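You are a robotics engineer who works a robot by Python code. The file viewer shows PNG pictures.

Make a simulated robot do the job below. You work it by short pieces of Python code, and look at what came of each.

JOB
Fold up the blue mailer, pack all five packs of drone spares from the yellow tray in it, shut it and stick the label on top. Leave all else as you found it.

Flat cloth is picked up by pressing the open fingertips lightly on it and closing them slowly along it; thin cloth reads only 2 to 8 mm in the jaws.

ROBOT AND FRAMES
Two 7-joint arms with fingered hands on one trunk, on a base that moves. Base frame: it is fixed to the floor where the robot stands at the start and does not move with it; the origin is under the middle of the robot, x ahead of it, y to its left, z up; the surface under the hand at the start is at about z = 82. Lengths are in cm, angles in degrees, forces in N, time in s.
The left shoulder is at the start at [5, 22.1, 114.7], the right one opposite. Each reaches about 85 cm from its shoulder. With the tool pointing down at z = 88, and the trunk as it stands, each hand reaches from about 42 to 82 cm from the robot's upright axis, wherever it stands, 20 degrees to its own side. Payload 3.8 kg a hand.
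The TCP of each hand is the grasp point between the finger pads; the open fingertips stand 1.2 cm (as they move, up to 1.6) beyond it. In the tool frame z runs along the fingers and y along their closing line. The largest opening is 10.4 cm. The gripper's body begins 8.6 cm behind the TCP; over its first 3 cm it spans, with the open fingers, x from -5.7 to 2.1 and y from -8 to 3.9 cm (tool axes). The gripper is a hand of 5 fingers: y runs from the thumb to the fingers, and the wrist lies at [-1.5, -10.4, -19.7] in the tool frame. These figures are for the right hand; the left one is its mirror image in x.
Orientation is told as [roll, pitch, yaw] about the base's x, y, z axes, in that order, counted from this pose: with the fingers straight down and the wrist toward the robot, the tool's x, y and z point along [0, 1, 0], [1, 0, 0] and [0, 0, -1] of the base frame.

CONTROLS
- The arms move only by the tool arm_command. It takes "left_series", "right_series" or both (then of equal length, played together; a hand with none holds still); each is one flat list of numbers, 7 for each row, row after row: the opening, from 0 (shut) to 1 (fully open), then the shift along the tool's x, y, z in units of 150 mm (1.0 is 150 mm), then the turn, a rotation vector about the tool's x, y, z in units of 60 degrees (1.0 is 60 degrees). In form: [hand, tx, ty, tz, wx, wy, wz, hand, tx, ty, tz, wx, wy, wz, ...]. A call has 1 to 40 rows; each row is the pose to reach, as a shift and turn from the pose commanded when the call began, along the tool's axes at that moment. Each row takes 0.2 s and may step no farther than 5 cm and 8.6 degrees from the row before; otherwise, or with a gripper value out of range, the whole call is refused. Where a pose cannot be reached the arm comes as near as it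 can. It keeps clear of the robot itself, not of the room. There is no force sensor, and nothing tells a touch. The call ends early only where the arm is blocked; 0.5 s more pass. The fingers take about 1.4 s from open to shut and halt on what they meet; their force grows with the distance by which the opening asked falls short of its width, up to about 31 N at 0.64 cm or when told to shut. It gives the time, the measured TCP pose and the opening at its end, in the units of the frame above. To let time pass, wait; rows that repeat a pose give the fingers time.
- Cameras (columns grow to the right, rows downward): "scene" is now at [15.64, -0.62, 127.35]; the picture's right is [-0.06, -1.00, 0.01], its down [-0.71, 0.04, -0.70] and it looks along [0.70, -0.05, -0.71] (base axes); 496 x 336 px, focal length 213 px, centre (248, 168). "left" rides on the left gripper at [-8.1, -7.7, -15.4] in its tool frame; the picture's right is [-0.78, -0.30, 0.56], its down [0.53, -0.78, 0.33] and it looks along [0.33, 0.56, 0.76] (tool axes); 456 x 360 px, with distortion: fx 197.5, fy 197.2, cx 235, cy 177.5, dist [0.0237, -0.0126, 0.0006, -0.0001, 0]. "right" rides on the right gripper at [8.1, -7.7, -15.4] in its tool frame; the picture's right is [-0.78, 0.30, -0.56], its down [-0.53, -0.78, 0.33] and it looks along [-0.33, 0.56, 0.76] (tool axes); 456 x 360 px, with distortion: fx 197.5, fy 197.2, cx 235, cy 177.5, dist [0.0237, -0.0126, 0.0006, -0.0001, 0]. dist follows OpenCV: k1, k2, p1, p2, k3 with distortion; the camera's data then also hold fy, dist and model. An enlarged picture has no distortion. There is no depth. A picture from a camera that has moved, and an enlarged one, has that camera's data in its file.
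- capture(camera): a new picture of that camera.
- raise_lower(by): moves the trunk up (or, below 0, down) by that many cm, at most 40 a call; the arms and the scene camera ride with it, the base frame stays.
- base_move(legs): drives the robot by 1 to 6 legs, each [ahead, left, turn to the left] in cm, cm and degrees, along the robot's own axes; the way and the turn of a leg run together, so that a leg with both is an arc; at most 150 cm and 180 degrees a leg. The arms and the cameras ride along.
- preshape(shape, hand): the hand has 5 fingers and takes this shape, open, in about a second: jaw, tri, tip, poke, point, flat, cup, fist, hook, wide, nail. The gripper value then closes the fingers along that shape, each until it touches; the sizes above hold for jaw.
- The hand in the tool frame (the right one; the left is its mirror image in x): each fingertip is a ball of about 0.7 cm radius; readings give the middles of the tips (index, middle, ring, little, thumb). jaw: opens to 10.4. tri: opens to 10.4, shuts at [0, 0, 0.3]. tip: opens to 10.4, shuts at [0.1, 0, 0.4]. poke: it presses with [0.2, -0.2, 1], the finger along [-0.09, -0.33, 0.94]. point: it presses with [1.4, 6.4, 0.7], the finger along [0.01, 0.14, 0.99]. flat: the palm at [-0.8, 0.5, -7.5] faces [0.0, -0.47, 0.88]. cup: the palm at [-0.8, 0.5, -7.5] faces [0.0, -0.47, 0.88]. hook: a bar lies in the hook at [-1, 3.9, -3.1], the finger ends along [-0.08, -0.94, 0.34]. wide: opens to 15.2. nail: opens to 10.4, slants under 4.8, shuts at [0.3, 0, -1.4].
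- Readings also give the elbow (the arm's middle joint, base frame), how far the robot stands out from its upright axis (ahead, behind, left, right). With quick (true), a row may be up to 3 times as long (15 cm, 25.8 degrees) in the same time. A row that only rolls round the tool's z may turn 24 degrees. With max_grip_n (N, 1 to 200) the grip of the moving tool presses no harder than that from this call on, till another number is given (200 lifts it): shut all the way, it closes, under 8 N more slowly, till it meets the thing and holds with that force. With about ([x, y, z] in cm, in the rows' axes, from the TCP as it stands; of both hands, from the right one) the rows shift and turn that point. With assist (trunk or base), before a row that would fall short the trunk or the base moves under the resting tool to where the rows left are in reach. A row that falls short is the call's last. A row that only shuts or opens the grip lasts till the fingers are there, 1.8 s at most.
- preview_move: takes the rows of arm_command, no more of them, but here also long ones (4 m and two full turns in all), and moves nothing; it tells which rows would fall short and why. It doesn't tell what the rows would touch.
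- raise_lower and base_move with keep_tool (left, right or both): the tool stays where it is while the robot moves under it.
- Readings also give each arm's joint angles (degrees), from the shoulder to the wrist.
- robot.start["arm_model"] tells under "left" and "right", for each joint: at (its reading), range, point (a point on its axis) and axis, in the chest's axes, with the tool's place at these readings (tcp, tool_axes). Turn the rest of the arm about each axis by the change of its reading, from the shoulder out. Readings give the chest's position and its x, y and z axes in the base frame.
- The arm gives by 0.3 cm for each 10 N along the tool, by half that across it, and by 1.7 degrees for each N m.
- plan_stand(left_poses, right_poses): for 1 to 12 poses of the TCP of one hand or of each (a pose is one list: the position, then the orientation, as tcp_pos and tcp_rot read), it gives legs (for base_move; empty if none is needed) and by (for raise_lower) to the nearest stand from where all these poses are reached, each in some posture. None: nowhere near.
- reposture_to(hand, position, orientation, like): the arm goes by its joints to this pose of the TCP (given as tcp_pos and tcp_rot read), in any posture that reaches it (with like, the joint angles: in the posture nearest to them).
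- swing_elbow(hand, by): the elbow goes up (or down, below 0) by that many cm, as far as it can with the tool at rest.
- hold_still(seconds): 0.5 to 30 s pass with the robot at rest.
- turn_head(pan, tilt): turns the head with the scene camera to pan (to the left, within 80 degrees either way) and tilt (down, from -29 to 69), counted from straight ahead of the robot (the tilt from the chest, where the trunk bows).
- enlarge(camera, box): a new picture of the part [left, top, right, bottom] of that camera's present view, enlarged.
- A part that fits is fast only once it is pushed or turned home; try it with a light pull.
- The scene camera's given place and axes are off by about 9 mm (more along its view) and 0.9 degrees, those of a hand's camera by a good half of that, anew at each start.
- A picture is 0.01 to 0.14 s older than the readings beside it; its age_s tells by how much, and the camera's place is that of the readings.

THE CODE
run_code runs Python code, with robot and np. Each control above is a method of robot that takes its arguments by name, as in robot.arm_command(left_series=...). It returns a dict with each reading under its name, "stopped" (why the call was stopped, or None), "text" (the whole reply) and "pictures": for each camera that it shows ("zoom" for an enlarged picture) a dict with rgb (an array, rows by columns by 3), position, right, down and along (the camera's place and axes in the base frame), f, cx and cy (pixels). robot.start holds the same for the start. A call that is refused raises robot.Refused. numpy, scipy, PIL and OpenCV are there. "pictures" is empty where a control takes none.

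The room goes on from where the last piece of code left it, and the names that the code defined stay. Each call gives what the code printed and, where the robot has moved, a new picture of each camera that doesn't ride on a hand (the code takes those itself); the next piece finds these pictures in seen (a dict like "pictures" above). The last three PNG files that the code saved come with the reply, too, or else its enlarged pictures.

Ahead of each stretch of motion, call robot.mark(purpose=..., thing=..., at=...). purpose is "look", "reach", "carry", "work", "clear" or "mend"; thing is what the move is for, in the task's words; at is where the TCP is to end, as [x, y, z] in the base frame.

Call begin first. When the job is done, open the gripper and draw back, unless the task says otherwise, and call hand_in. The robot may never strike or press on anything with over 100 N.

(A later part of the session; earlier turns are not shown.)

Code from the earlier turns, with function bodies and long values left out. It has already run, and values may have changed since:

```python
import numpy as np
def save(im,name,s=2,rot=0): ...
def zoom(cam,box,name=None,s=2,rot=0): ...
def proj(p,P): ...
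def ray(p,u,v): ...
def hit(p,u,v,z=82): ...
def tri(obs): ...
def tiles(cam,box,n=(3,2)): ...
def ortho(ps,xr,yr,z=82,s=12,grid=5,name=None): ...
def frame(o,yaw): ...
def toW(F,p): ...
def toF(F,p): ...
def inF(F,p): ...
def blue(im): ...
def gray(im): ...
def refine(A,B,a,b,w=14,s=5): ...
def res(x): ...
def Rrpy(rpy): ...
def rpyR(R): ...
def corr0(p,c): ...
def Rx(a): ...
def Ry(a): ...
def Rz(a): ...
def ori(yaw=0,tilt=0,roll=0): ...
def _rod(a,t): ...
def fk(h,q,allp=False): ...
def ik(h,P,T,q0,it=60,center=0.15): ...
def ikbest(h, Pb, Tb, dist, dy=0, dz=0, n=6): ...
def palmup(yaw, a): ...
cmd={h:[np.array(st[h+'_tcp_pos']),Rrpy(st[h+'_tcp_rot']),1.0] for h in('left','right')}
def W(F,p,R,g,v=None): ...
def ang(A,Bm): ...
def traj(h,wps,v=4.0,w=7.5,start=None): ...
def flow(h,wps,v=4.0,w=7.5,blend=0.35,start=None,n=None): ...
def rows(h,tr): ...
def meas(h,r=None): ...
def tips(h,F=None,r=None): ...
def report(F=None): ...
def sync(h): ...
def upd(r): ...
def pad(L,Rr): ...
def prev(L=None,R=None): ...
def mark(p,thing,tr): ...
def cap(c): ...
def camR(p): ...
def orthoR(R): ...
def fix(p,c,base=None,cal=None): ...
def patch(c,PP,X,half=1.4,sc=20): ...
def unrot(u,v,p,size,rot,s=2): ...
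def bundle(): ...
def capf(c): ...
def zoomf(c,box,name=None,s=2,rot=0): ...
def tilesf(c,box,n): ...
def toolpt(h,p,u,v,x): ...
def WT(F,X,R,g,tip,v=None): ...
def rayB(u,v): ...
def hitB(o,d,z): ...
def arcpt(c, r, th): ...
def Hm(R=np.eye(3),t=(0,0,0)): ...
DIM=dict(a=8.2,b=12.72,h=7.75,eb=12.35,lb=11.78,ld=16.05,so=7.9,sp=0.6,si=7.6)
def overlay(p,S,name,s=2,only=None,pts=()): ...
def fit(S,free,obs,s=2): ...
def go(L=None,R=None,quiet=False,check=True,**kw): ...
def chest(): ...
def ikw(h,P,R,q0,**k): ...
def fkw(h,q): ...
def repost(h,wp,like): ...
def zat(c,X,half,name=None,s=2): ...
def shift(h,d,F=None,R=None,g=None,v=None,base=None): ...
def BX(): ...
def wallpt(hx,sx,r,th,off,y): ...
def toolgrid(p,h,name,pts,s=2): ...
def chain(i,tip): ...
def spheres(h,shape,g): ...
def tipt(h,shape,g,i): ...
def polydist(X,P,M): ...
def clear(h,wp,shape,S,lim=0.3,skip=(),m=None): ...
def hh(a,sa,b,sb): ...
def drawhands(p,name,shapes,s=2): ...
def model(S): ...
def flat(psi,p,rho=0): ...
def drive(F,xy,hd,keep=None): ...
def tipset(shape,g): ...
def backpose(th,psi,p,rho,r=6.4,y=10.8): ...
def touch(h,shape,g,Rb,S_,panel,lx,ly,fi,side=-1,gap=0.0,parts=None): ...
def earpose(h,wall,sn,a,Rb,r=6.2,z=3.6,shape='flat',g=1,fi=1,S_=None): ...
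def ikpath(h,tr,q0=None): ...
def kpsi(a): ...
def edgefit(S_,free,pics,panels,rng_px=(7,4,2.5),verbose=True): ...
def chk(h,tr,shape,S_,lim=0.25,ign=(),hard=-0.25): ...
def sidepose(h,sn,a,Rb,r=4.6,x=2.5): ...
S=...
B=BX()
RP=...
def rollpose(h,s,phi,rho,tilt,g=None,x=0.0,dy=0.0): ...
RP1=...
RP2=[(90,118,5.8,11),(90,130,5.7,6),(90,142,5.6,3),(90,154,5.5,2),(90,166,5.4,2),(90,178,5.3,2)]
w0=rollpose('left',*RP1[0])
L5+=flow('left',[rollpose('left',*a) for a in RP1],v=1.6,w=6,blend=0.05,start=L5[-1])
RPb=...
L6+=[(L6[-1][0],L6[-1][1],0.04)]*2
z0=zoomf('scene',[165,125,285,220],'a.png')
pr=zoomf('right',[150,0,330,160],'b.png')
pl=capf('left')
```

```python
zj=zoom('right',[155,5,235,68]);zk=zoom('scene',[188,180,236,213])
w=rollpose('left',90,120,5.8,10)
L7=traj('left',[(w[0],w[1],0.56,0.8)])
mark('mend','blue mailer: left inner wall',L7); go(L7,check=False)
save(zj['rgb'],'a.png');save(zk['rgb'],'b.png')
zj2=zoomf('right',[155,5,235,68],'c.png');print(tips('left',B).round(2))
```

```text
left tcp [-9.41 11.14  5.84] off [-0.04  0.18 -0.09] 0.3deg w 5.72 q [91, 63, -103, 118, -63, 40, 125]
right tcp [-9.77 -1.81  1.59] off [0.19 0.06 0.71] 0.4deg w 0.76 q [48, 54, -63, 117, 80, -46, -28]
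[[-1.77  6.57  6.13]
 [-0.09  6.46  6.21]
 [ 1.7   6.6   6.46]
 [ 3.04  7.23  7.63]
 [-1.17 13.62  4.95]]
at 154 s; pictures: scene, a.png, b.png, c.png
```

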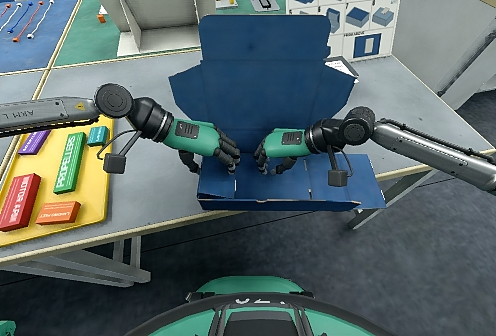

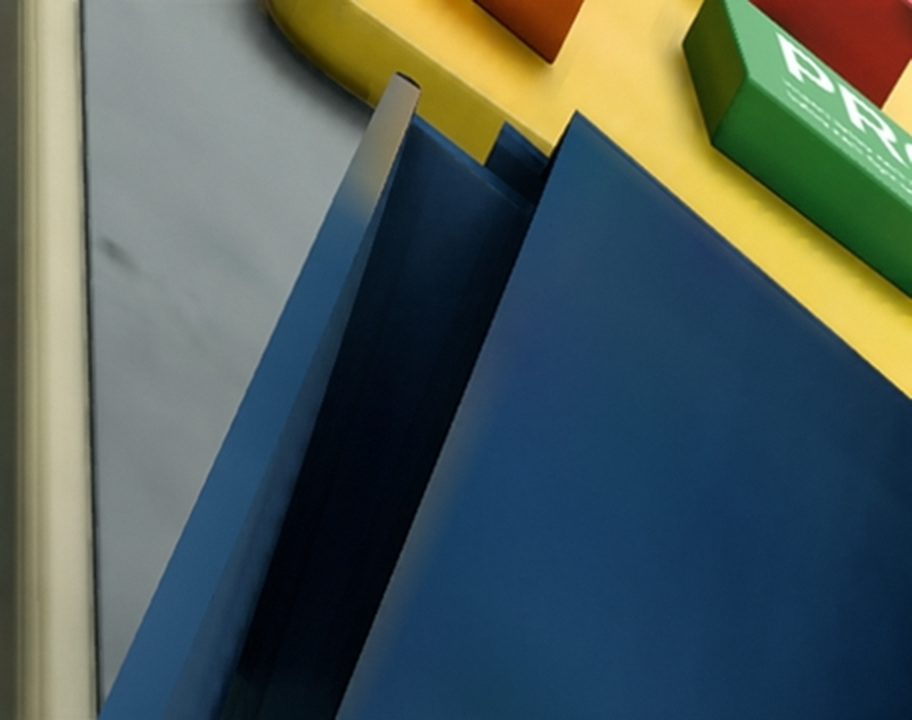

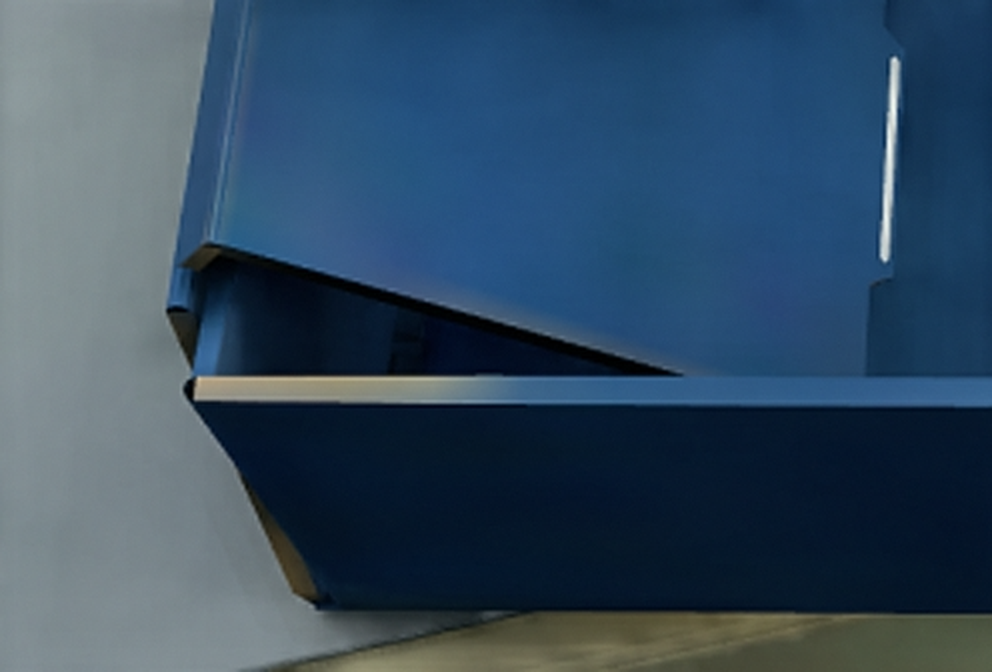

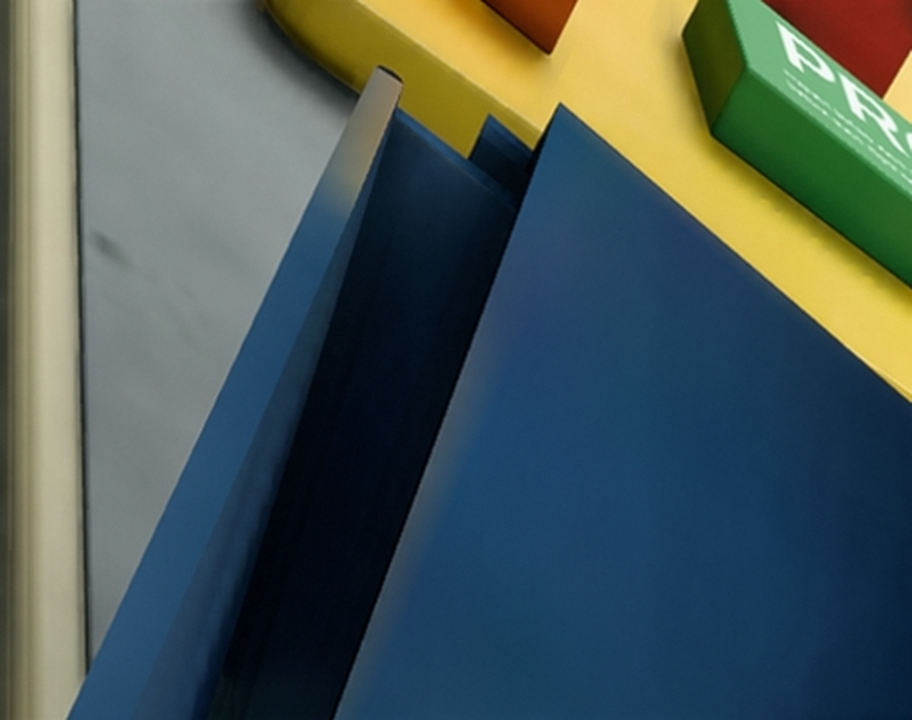

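```python
import inspect
pS,pLc,pRc=capf('scene'),capf('left'),capf('right')
save(pS['rgb'],'a.png',2);save(pLc['rgb'],'b.png',2);save(pRc['rgb'],'c.png',2)
report(B)
```

```text
(L=None, R=None, quiet=False, check=True, **kw)
left tcp [-1.18 10.38  5.84] off [-0.08  0.17 -0.09] 0.3deg w 5.72 q [91, 63, -103, 118, -63, 40, 125]
right tcp [ 1.55 -2.28  1.59] off [0.17 0.11 0.71] 0.4deg w 0.76 q [48, 54, -63, 117, 80, -46, -28]
at 154 s; pictures: a.png, b.png, c.png
```

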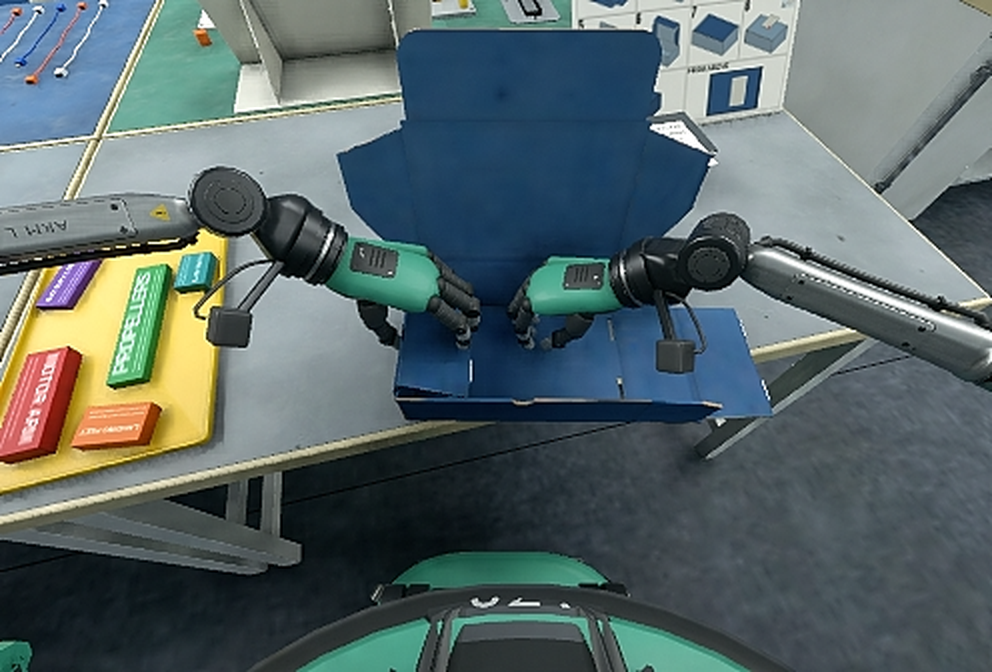

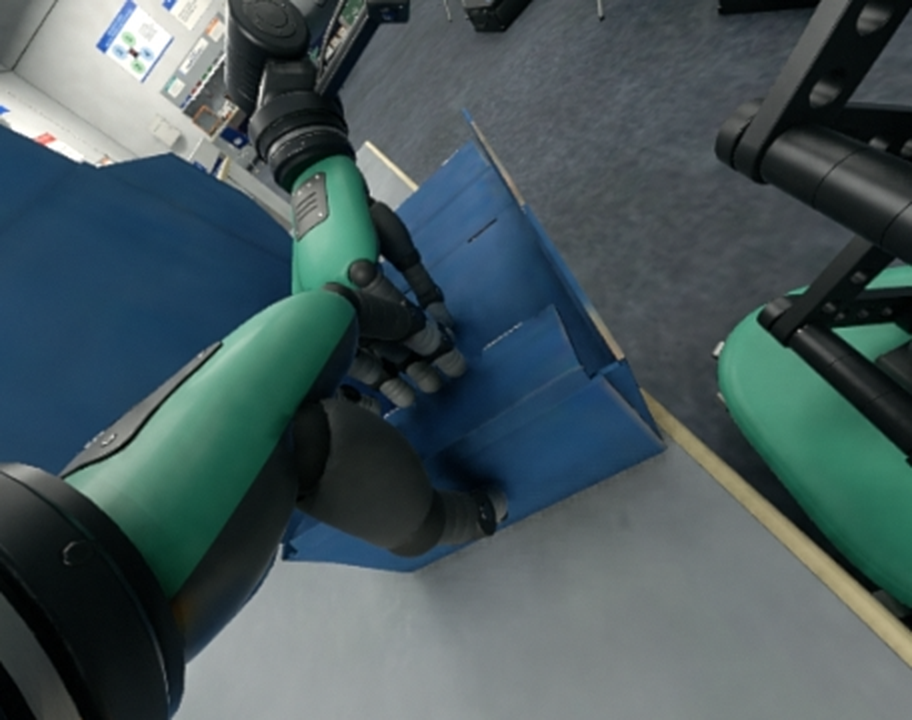

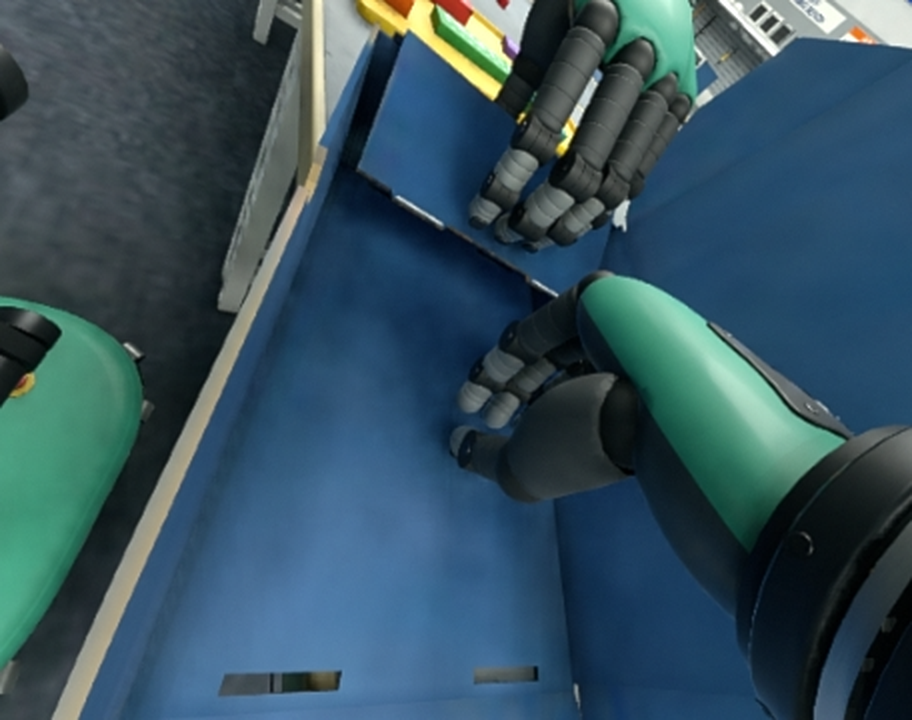

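```python
def enh(p,name,s=2,gam=0.6):
    im=(255*(p['rgb']/255.)**gam).astype(np.uint8);save(im,name,s)
p1=zat('right',toW(B,(7,9,5)),45);enh(p1,'a.png')
p2=zat('right',toW(B,(-8,10,5)),45);enh(p2,'b.png')
p3=zat('scene',toW(B,(-8,11,6)),30);enh(p3,'c.png')
print(p1['rgb'].shape, toF(B,p1['position']),toF(B,p3['position']),toF(B,pLc['position']))
```

```text
(360, 456, 3) [ -9.17585501 -11.05974222  15.58900777] [-26.47260504   2.65541178  46.10136827] [-9.83454637 20.34584699 19.80892384]
at 154 s; pictures: a.png, b.png, c.png
```

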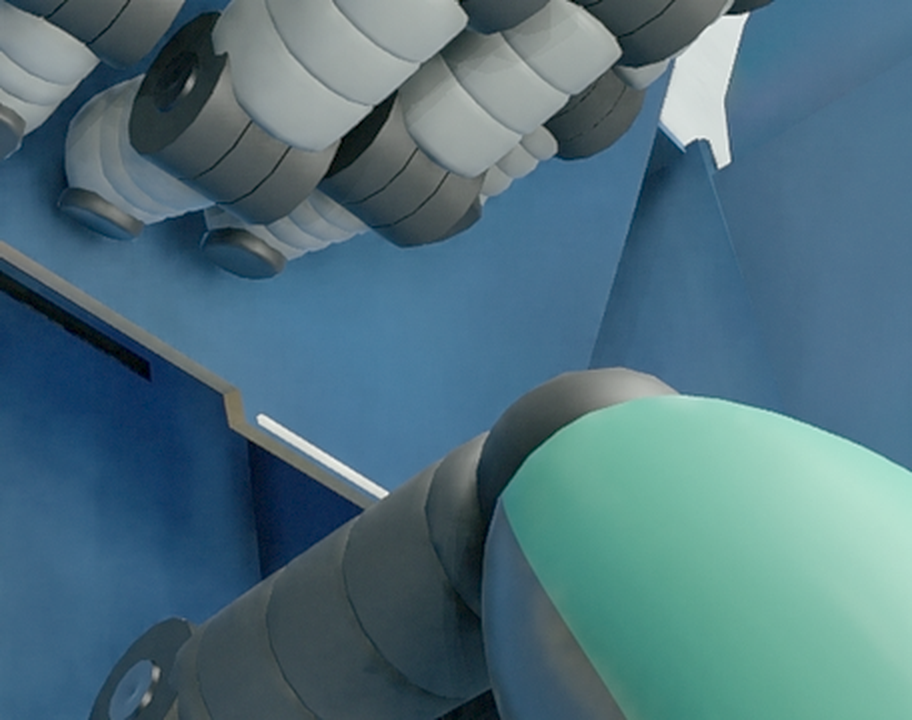

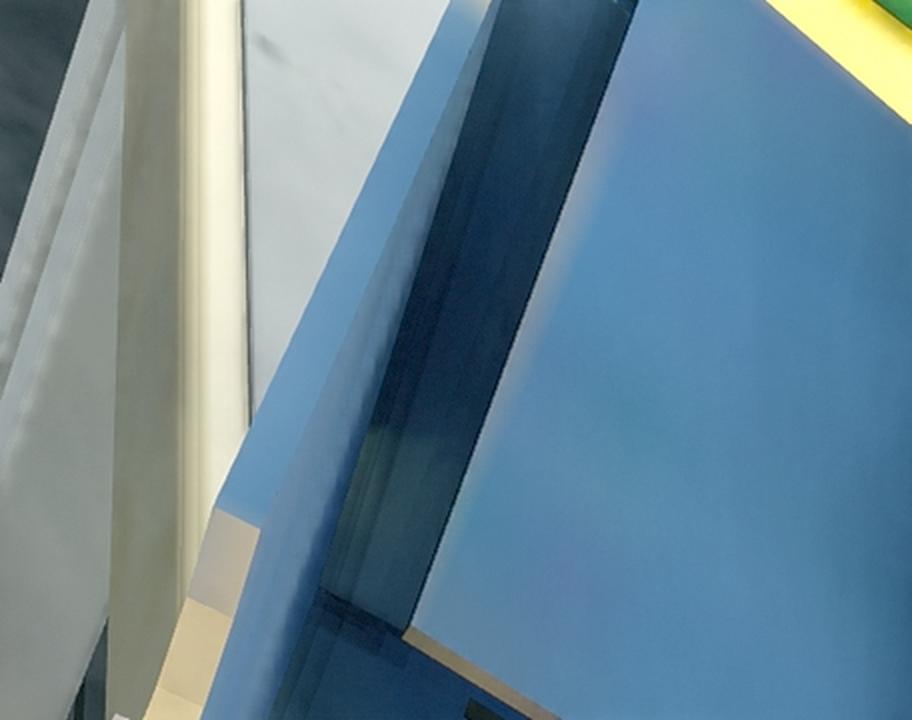

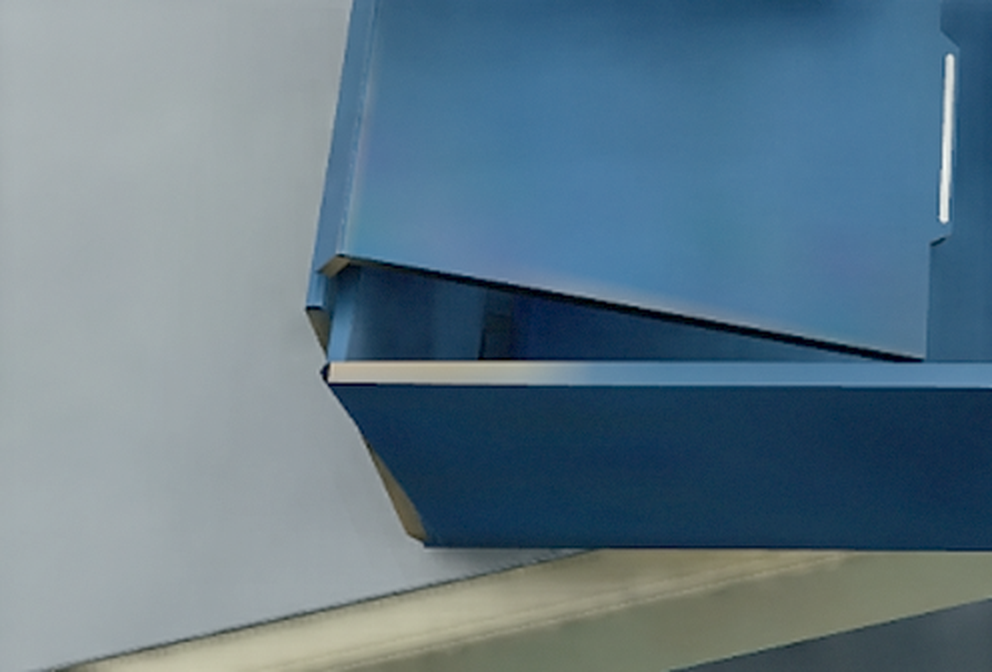

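```python
print([ (toF(B,w[0]).round(2).tolist(),round(w[2],2)) for w in RP2])
print(tips('left',B).round(2))
S1={**S,'pL':45,'iL':76}
print(clear('left',cmd['left'],'jaw',S1,2.5))
for w in RP2: print(toF(B,w[0]).round(1),[c for c in clear('left',w,'jaw',S1,1.5) if c[2][:2] in('pL','sL')][:4])
p4=zat('left',toW(B,(-8.3,12.4,7.8)),38);enh(p4,'a.png')
p5=zat('left',toW(B,(8.5,12.4,6)),38);enh(p5,'b.png')
p6=zat('scene',toW(B,(2,11,9)),45);enh(p6,'c.png')
print(robot.start['arm_model']['left'])
```

```text
[([-20.18, 112.72, 7.93], 5.8), ([-20.18, 112.72, 7.93], 5.7), ([-20.18, 112.72, 7.93], 5.6), ([-20.18, 112.72, 7.93], 5.5), ([-20.18, 112.72, 7.93], 5.4), ([-20.18, 112.72, 7.93], 5.3)]
[[-1.77  6.57  6.13]
 [-0.09  6.46  6.21]
 [ 1.7   6.6   6.46]
 [ 3.04  7.23  7.63]
 [-1.17 13.62  4.95]]
[(0.2, 'middleT', 'iL-'), (0.2, 'thumbT', 'sL-'), (0.3, 'indexT', 'iL-'), (0.6, 'ringT', 'iL-'), (0.6, 'thumbT', 'eFL-'), (0.7, 'thumb2', 'sL-'), (1.1, 'thumb2', 'eFL-'), (1.2, 'index2', 'iL-'), (1.2, 'middle2', 'iL-'), (1.4, 'thumb1', 'pL-'), (1.4, 'thumb1', 'sL-'), (1.4, 'thumb2', 'pL-'), (1.6, 'ring2', 'iL-'), (1.7, 'littleT', 'iL-'), (1.8, 'thumb1', 'iL+'), (1.8, 'thumbT', 'eKL-'), (1.9, 'thumb2', 'iL+'), (2.1, 'thumb1', 'eFL-'), (2.2, 'thumb2', 'eKL-'), (2.3, 'thumbT', 'pL+'), (2.5, 'little2', 'iL-')]
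Traceback (most recent call last):
  File "code87", line 5, in <module>
    for w in RP2: print(toF(B,w[0]).round(1),[c for c in clear('left',w,'jaw',S1,1.5) if c[2][:2] in('pL','sL')][:4])
                                                         ~~~~~^^^^^^^^^^^^^^^^^^^^^^^
  File "code57", line 49, in clear
    nm,C_,r=spheres(h,shape,wp[2]);X=toF(TB,wp[0]+C_@wp[1].T);out=[]
                                                     ^^^^^^^
AttributeError: 'int' object has no attribute 'T'
at 154 s; pictures: none, as the robot has not moved
```

```python
print(RP1,RP2)
for a in RP2:
    w=rollpose('left',*a);print(a,toF(B,w[0]).round(1),round(w[2],2),[c for c in clear('left',w,'jaw',S1,1.5) if c[2][:2] in('pL','sL')][:4])
p4=zat('left',toW(B,(-8.3,12.4,7.8)),38);enh(p4,'a.png')
p5=zat('left',toW(B,(8.5,12.4,6)),38);enh(p5,'b.png')
p6=zat('scene',toW(B,(2,11,9)),45);enh(p6,'c.png')
print([ (j['range'] if isinstance(j,dict) else j) for j in robot.start['arm_model']['left'].get('joints',[])] or robot.start['arm_model']['left'])
```

```text
[(46, 0, 6.3, 55, 0.63), (58, 4, 6.3, 55, 0.63), (72, 6, 6.1, 56, 0.63), (84, 10, 5.9, 57, 0.63), (90, 22, 5.8, 57, 0.63), (90, 38, 5.8, 57, 0.63), (90, 50, 5.8, 52), (90, 65, 5.8, 42), (90, 80, 5.8, 33), (90, 92, 5.8, 26), (90, 105, 5.8, 18)] [(90, 118, 5.8, 11), (90, 130, 5.7, 6), (90, 142, 5.6, 3), (90, 154, 5.5, 2), (90, 166, 5.4, 2), (90, 178, 5.3, 2)]
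(90, 118, 5.8, 11) [-1.1 10.2  6.1] 0.54 [(0.1, 'thumbT', 'sL-'), (0.6, 'thumb2', 'sL-'), (1.3, 'thumb2', 'pL-'), (1.4, 'thumb1', 'pL-')]
(90, 130, 5.7, 6) [-1.1 10.4  5.3] 0.47 [(0.1, 'thumbT', 'sL-'), (0.6, 'thumb2', 'sL-'), (1.2, 'thumb1', 'pL-'), (1.2, 'thumb1', 'sL-')]
(90, 142, 5.6, 3) [-1.1 10.8  4.6] 0.39 [(0.0, 'thumbT', 'sL-'), (0.5, 'thumb2', 'sL-'), (1.1, 'thumb1', 'pL-'), (1.1, 'thumb1', 'sL-')]
(90, 154, 5.5, 2) [-1.1 11.3  3.9] 0.3 [(0.0, 'thumbT', 'sL-'), (0.6, 'thumb2', 'sL-'), (1.2, 'thumb1', 'sL-'), (1.3, 'thumb1', 'pL-')]
(90, 166, 5.4, 2) [-1.1 11.8  3.4] 0.2 [(0.0, 'thumbT', 'sL-'), (0.6, 'thumb2', 'sL-'), (1.4, 'thumb0', 'pL-'), (1.4, 'thumb0', 'sL-')]
(90, 178, 5.3, 2) [-1.1 12.3  3.1] 0.1 [(0.0, 'thumbT', 'sL-'), (0.7, 'thumb2', 'sL-'), (0.9, 'indexT', 'sL+'), (0.9, 'middleT', 'sL+')]
{'at': [68.96, 13.28, -46.12, 109.97, 28.88, -115.17, 54.6], 'range': [[-66.0, 170.0], [-23.0, 147.0], [-147.0, 147.0], [2.0, 144.0], [-164.0, 164.0], [-115.0, 115.0], [-172.0, 172.0]], 'point': [[3.97, 15.22, 0.02], [3.97, 22.12, 0.02], [11.93, 24.13, -3.04], [31.69, 26.75, -8.44], [35.35, 18.94, -1.77], [36.88, 2.49, 13.21], [40.78, 2.49, 9.33]], 'axis': [[0.0, -1.0, 0.0001], [0.3588, 0.0001, 0.9334], [-0.9085, -0.2296, 0.3493], [-0.1101, -0.6747, -0.7298], [-0.0688, 0.7377, -0.6716], [-0.5752, -0.5794, -0.5774], [-0.7085, 0.0, 0.7057]], 'slides': [False, False, False, False, False, False, False], 'tcp': [50.0, 0.98, -4.84], 'tool_axes': [[0.0, 1.0, -0.0001], [0.99, 0.0001, 0.1411], [0.1411, -0.0001, -0.99]]}
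at 154 s; pictures: a.png, b.png, c.png
```

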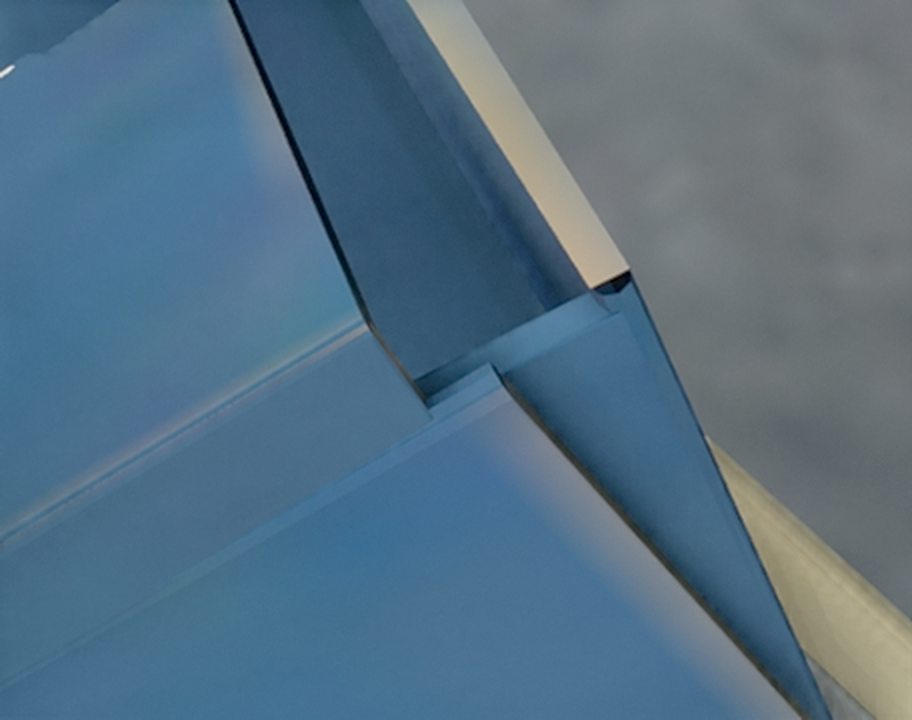

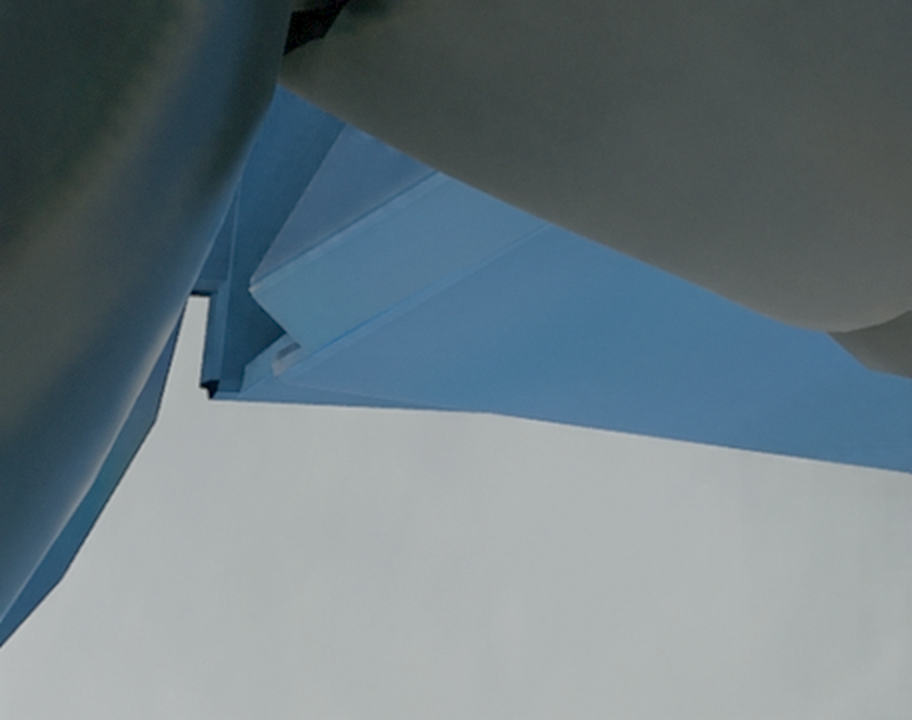

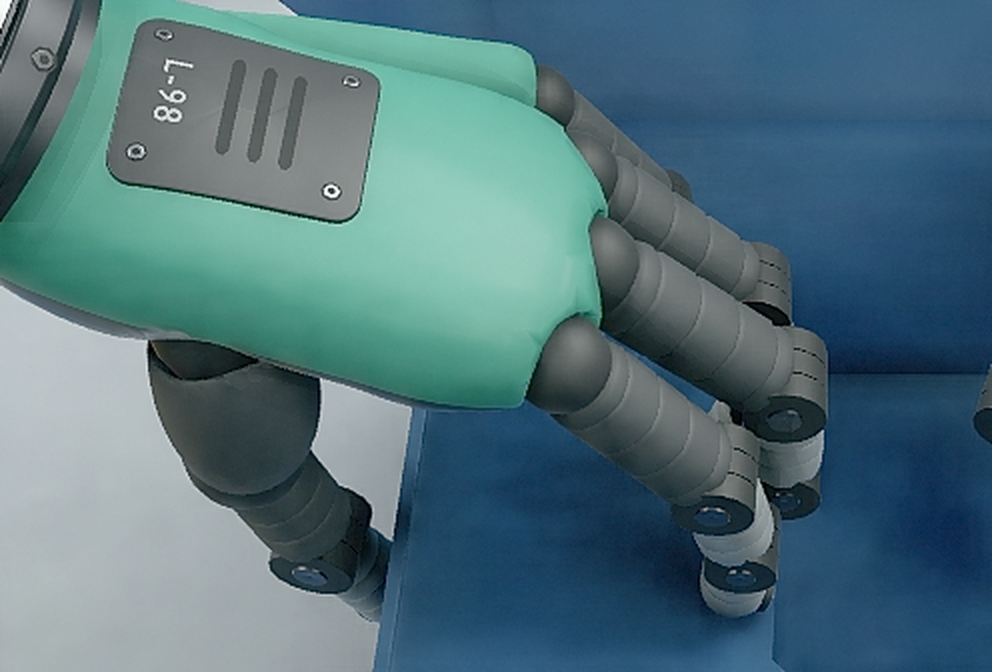

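```python
def rayB(p,uv,s=2):
    d=p['along']+(uv[0]/s-p['cx'])/p['f']*p['right']+(uv[1]/s-p['cy'])/p['f']*p['down'];return toF(B,p['position']),B['R'].T@d
def hitB(p,uv,ax,val,s=2):
    o,d=rayB(p,uv,s);return (o+d*(val-o[ax])/d[ax]).round(2)
def triB(*a):
    A=np.zeros((3,3));b=np.zeros(3)
    for p,uv in a:
        o,d=rayB(p,uv);d/=np.linalg.norm(d);M=np.eye(3)-np.outer(d,d);A+=M;b+=M@o
    X=np.linalg.solve(A,b);e=[np.linalg.norm(np.cross(X-rayB(p,uv)[0],rayB(p,uv)[1]/np.linalg.norm(rayB(p,uv)[1]))) for p,uv in a]
    return X.round(2),np.round(e,2)
print('spine low',triB((p3,(319,270)),(p4,(430,415))),'spine high',triB((p3,(338,254)),(p4,(368,332))),'inner start',triB((p3,(347,255)),(p4,(362,318))))
print('outer top front',triB((p3,(306,307)),(p4,(508,388))),'wall top',triB((p3,(329,383)),(p4,(630,270))))
for n,uv in dict(lo=(430,415),hi=(368,332),inner=(362,318),inner2=(230,0)).items(): print(n,hitB(p4,uv,0,-7.85))
for n,uv in dict(lo=(319,270),hi=(338,254),inner=(347,255),inner2=(920,357)).items(): print(n,hitB(p3,uv,0,-7.85))
for n,uv in dict(lo=(302,344),hi=(250,290),inner2=(345,125)).items(): print('rear',n,hitB(p5,uv,0,7.85))
```

```text
spine low (array([-8.03, 12.8 ,  8.12]), array([0.01, 0.01])) spine high (array([-8.04, 12.46,  8.62]), array([0.01, 0.01])) inner start (array([-8.05, 12.36,  8.61]), array([0.01, 0.01]))
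outer top front (array([-8.49, 12.9 ,  8.09]), array([0., 0.])) wall top (array([-9.38, 12.53,  7.91]), array([0.02, 0.02]))
lo [-7.85 11.99  6.84]
hi [-7.85 11.64  7.45]
inner [-7.85 11.49  7.4 ]
inner2 [-7.85  7.06  5.81]
lo [-7.85 12.89  7.77]
hi [-7.85 12.57  8.21]
inner [-7.85 12.47  8.18]
inner2 [-7.85  5.73  5.33]
rear lo [ 7.85 12.64  7.96]
rear hi [ 7.85 12.29  8.46]
rear inner2 [ 7.85 10.83  7.72]
at 154 s; pictures: none, as the robot has not moved
```

```python
def pinchpose(h,th,fi,x=-1.15):
    """thumb tip centre and middle fingertip centre given as (|y|,z) in the box frame"""
    k=1 if h=='left' else -1;th=np.array(th,float);fi=np.array(fi,float);d=np.linalg.norm(fi-th)
    gs=np.linspace(0,1,201);ds=[np.linalg.norm((tipt(h,'jaw',g,1)-tipt(h,'jaw',g,4))[1:]) for g in gs];g=float(np.interp(d,ds,gs))
    e=(tipt(h,'jaw',g,1)-tipt(h,'jaw',g,4));tilt=np.degrees(np.arctan2(fi[1]-th[1],th[0]-fi[0])+np.arctan2(e[2],e[1]))
    return WT(B,(x,k*th[0],th[1]),ori(-90*k,tilt),g,tipt(h,'jaw',g,4))
def fing(phi,rho,p=None,s=90):
    p=phi/2 if p is None else p;u=lambda a:np.array([np.cos(np.radians(a)),np.sin(np.radians(a))]);no=lambda a:np.array([np.sin(np.radians(a)),-np.cos(np.radians(a))])
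    return np.array([DIM['b'],0.1])+DIM['so']*u(s)+DIM['sp']*u(s+p)+rho*u(s+phi)+0.8*no(s+phi)
w=pinchpose('left',(13.62,4.95),fing(134,4.9,50))
print(fing(134,4.9,50),toF(B,w[0]),w[2],ang(w[1],cmd['left'][1]))
L=flow('left',[w],v=0.3,w=3);print(len(L))
mark('mend','left inner wall of the mailer',L);go(L,None,quiet=True);report(B);print(tips('left',B).round(2))
p4=zat('left',toW(B,(-8.3,12.4,7.8)),38);enh(p4,'a.png')
p3=zat('scene',toW(B,(-8,11,6)),30);enh(p3,'b.png')
p6=zat('scene',toW(B,(2,11,9)),45);enh(p6,'c.png')
```

```text
[8.17988162 5.55731839] [-1.15       10.89540901  5.58828777] 0.3819392599438355 2.183409401185114
5
left tcp [-1.32 10.84  5.63] off [-0.17 -0.05  0.04] 0.2deg w 4.16 q [95, 63, -107, 119, -63, 40, 126]
right tcp [ 1.33 -2.49  1.62] off [-0.04 -0.1   0.74] 0.4deg w 0.78 q [50, 54, -64, 117, 80, -45, -27]
[[-1.88  7.88  5.72]
 [-0.21  7.93  5.93]
 [ 1.54  7.83  6.05]
 [ 2.95  7.86  7.2 ]
 [-1.37 13.07  5.16]]
at 155 s; pictures: scene, a.png, b.png, c.png
```

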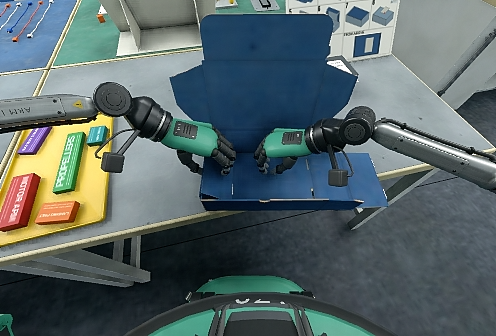

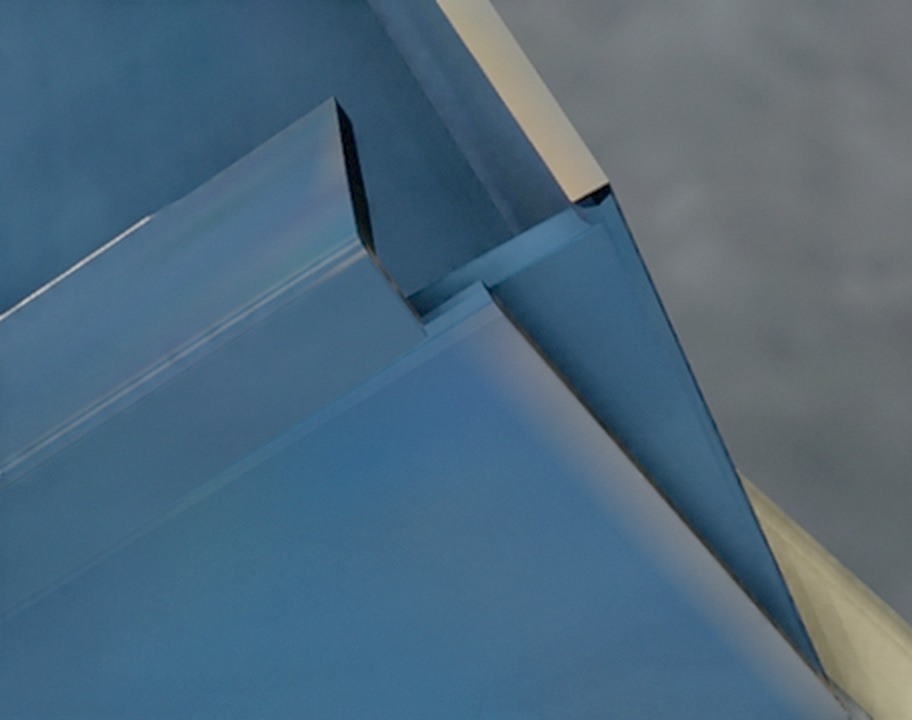

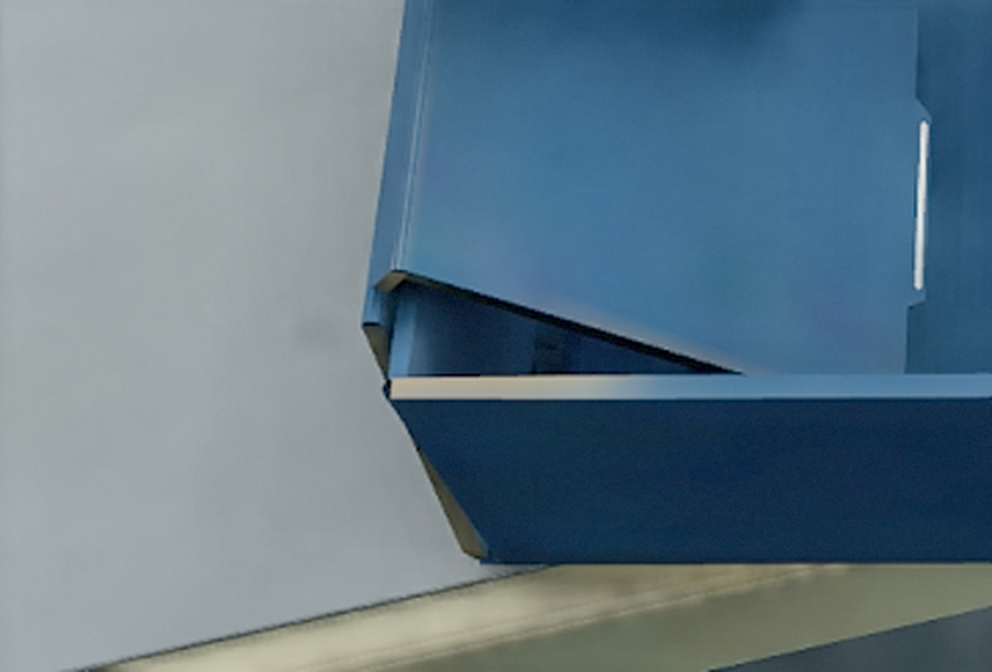

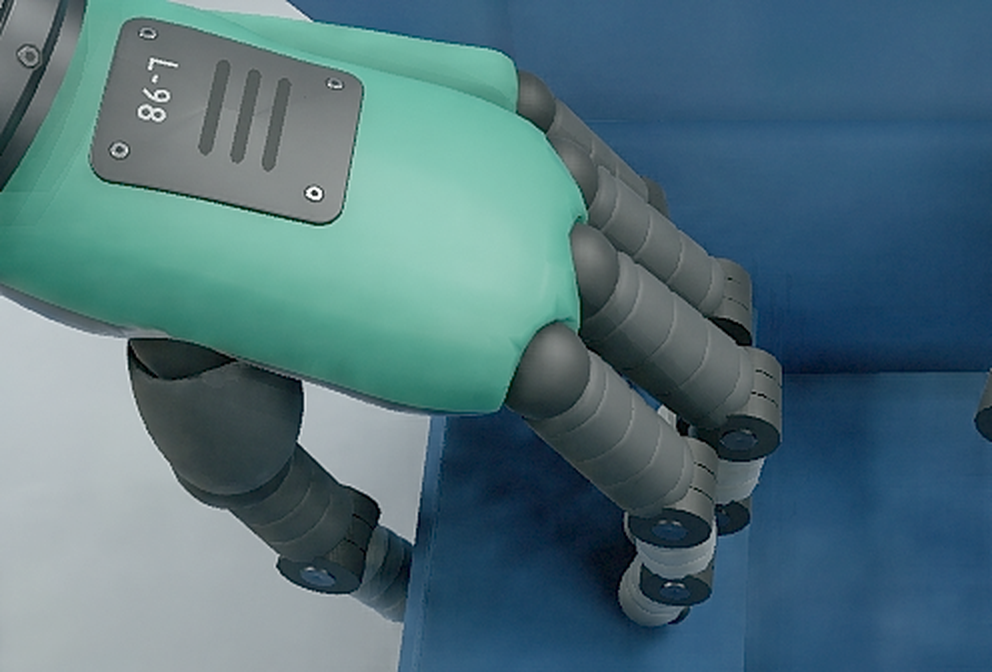

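```python
a=triB((p3,(373,288)),(p4,(426,336)));b=triB((p3,(393,270)),(p4,(365,252)));c=triB((p3,(404,270)),(p4,(358,236)))
print(a,b,c,triB((p3,(362,324)),(p4,(497,303))),triB((p3,(391,400)),(p4,(610,184))))
print(hitB(p4,(335,98),0,b[0][0]+0.3),hitB(p3,(740,372),0,b[0][0]+0.2))
p1=zat('right',toW(B,(-6,9,4)),70);enh(p1,'a.png')
p5=zat('left',toW(B,(8.5,12,6)),38);enh(p5,'b.png')
```

```text
(array([-8.21, 12.24,  8.01]), array([0.03, 0.03])) (array([-8.23, 11.89,  8.55]), array([0.02, 0.02])) (array([-8.23, 11.76,  8.55]), array([0.02, 0.02])) (array([-8.67, 12.3 ,  8.  ]), array([0.02, 0.02])) (array([-9.55, 11.88,  7.82]), array([0.01, 0.01]))
[-7.93  6.42  3.49] [-8.03  8.15  5.32]
at 155 s; pictures: a.png, b.png
```

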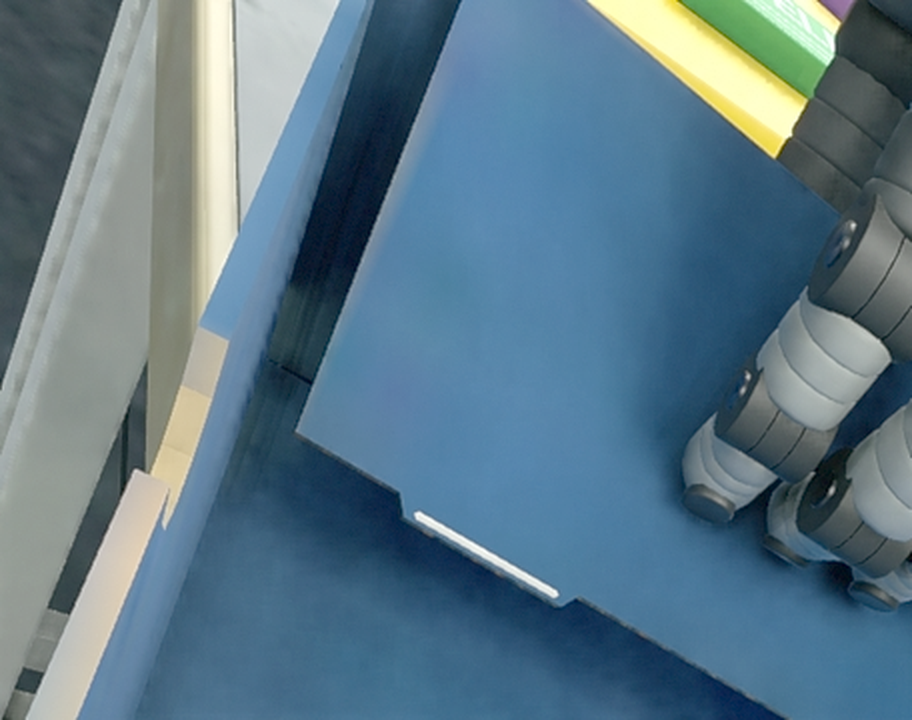

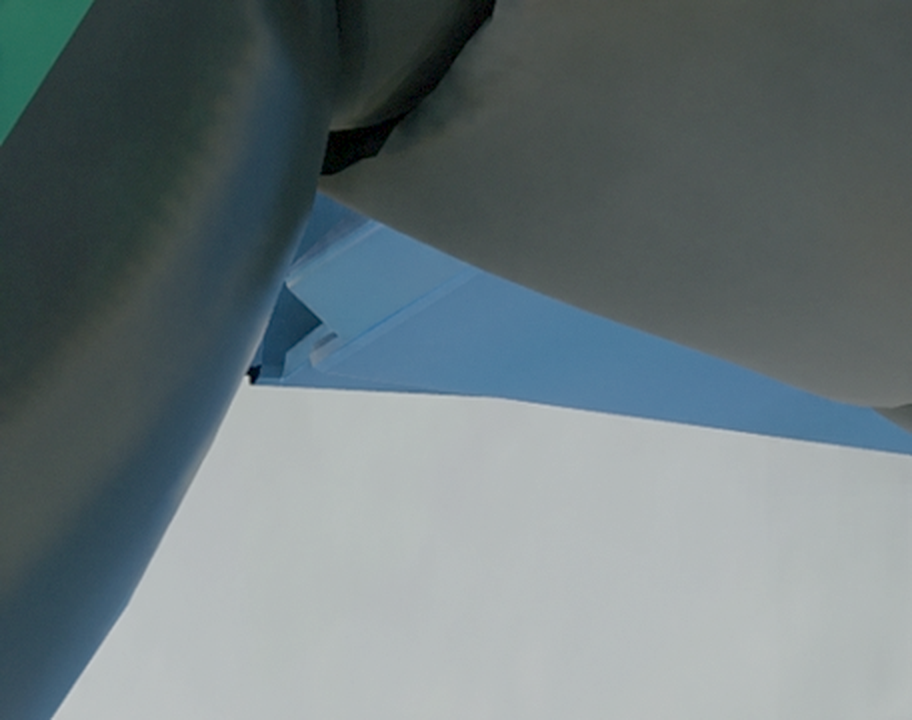

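```python
def moveB(dx,dy,dyaw=0):
    global B
    d=Rz(S['yaw'])@np.array([dx,dy,0]);S['x']+=float(d[0]);S['y']+=float(d[1]);S['yaw']+=dyaw;B=BX()
moveB(-0.3,-0.5)
print(tips('left',B).round(2))
wl=[pinchpose('left',(13.75,4.95),fing(146,4.6,45),x=-0.9),pinchpose('left',(13.75,4.95),fing(158,4.3,55),x=-0.9)]
print([(toF(B,w[0]).round(2),round(w[2],2),round(ang(w[1],cmd['left'][1]),1)) for w in wl])
L=flow('left',wl,v=0.4,w=3);print(len(L))
mark('work','left inner wall of the mailer',L);go(L,None,quiet=True);report(B);print(tips('left',B).round(2))
p4=zat('left',toW(B,(-8.3,12.4,7.8)),38);enh(p4,'a.png')
p3=zat('scene',toW(B,(-8,11,6)),30);enh(p3,'b.png')
p1=zat('right',toW(B,(-3,10,3)),80);enh(p1,'c.png')
```

```text
[[-1.58  8.38  5.72]
 [ 0.09  8.43  5.93]
 [ 1.84  8.33  6.05]
 [ 3.25  8.36  7.2 ]
 [-1.07 13.57  5.16]]
[(array([-0.9 , 11.37,  5.34]), 0.31, np.float64(4.9)), (array([-0.9 , 11.75,  5.14]), 0.23, np.float64(10.3))]
5
left tcp [-0.9  11.57  5.52] off [-0.   -0.17  0.38] 0.7deg w 3.78 q [101, 58, -111, 120, -75, 44, 140]
right tcp [ 1.61 -2.02  1.61] off [-0.06 -0.13  0.73] 0.4deg w 0.72 q [50, 54, -64, 117, 80, -45, -27]
[[-1.43  8.91  4.99]
 [ 0.18  8.73  5.02]
 [ 1.93  9.06  5.42]
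 [ 3.36  8.9   6.65]
 [-1.03 13.82  5.24]]
at 157 s; pictures: scene, a.png, b.png, c.png
```

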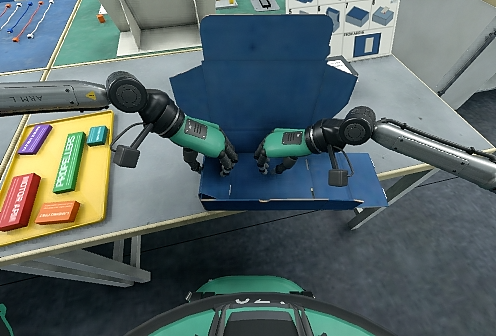

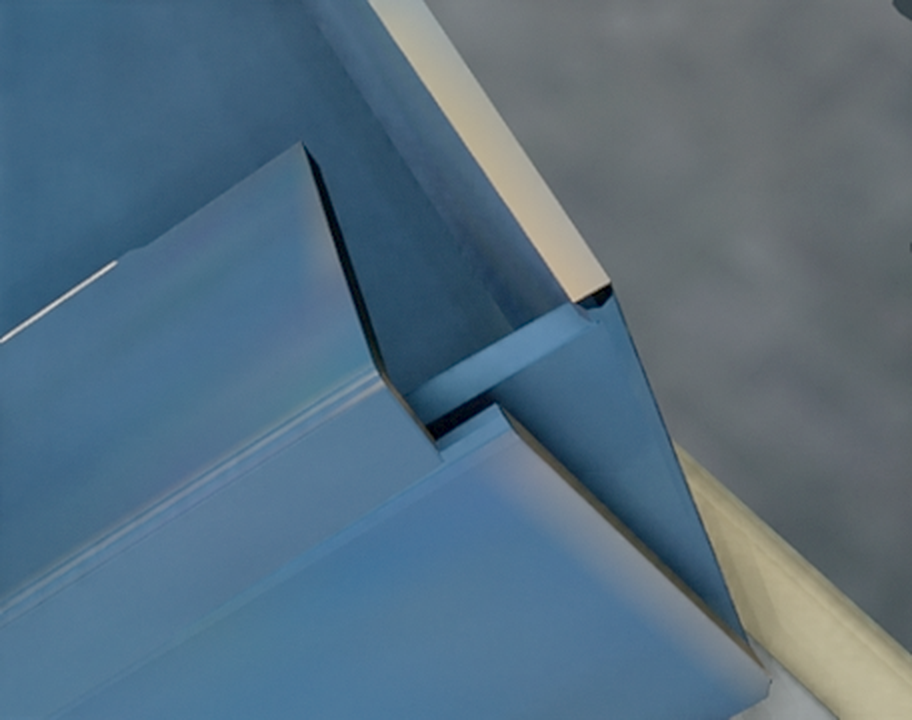

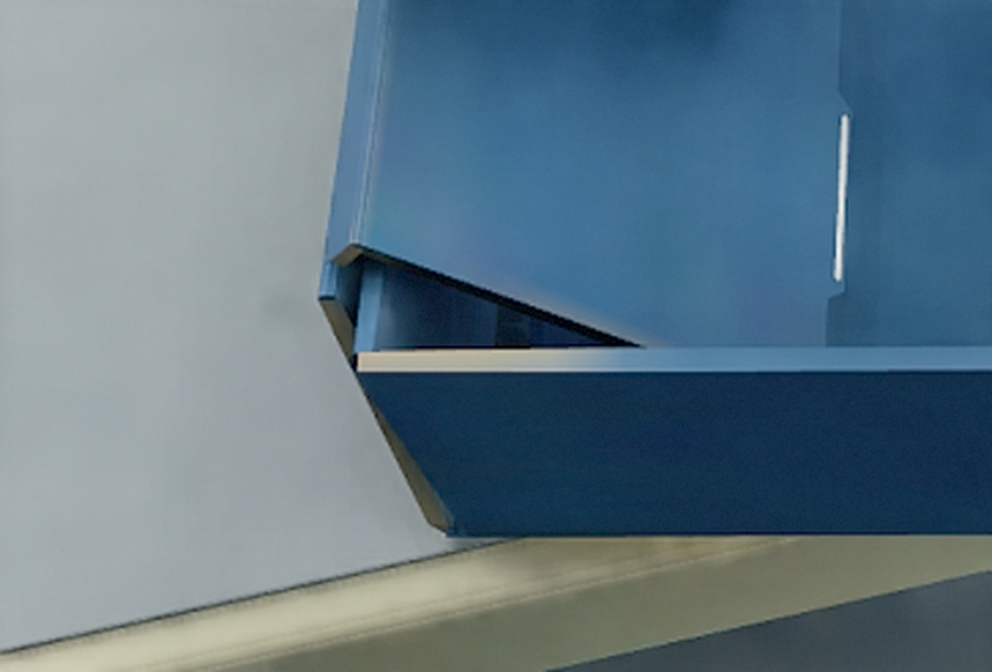

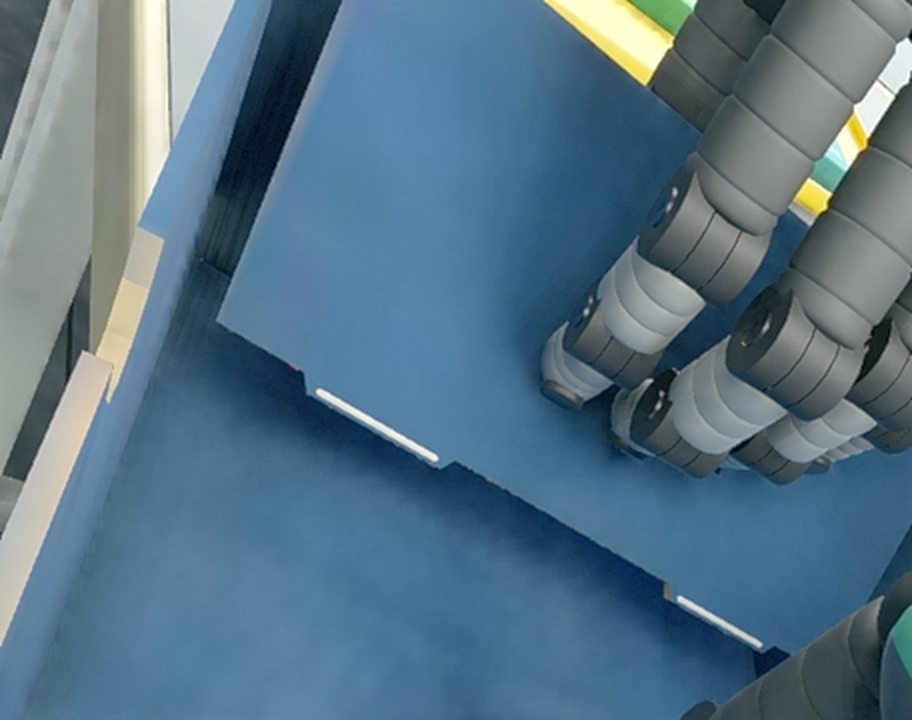

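```python
L=traj('left',[shift('left',(0,-0.45,0.15),B,g=0.23)],v=0.25)
L+=[L[-1]]*2
mark('mend','left inner wall of the mailer',L);go(L,None,quiet=True);report(B);print(tips('left',B).round(2))
p4=zat('left',toW(B,(-8.3,12.4,7.8)),38);enh(p4,'a.png')
p3=zat('scene',toW(B,(-8,11,6)),30);enh(p3,'b.png')
p1=zat('right',toW(B,(-3,10,3)),80);enh(p1,'c.png')
```

```text
left tcp [-0.96 11.27  5.53] off [-0.06 -0.03  0.24] 0.5deg w 3.76 q [101, 57, -110, 120, -75, 44, 141]
right tcp [ 1.6  -1.96  1.62] off [-0.07 -0.06  0.74] 0.4deg w 0.8 q [50, 54, -64, 117, 80, -45, -27]
[[-1.54  8.62  5.03]
 [ 0.12  8.43  5.02]
 [ 1.88  8.76  5.42]
 [ 3.3   8.6   6.64]
 [-0.99 13.58  5.25]]
at 158 s; pictures: scene, a.png, b.png, c.png
```

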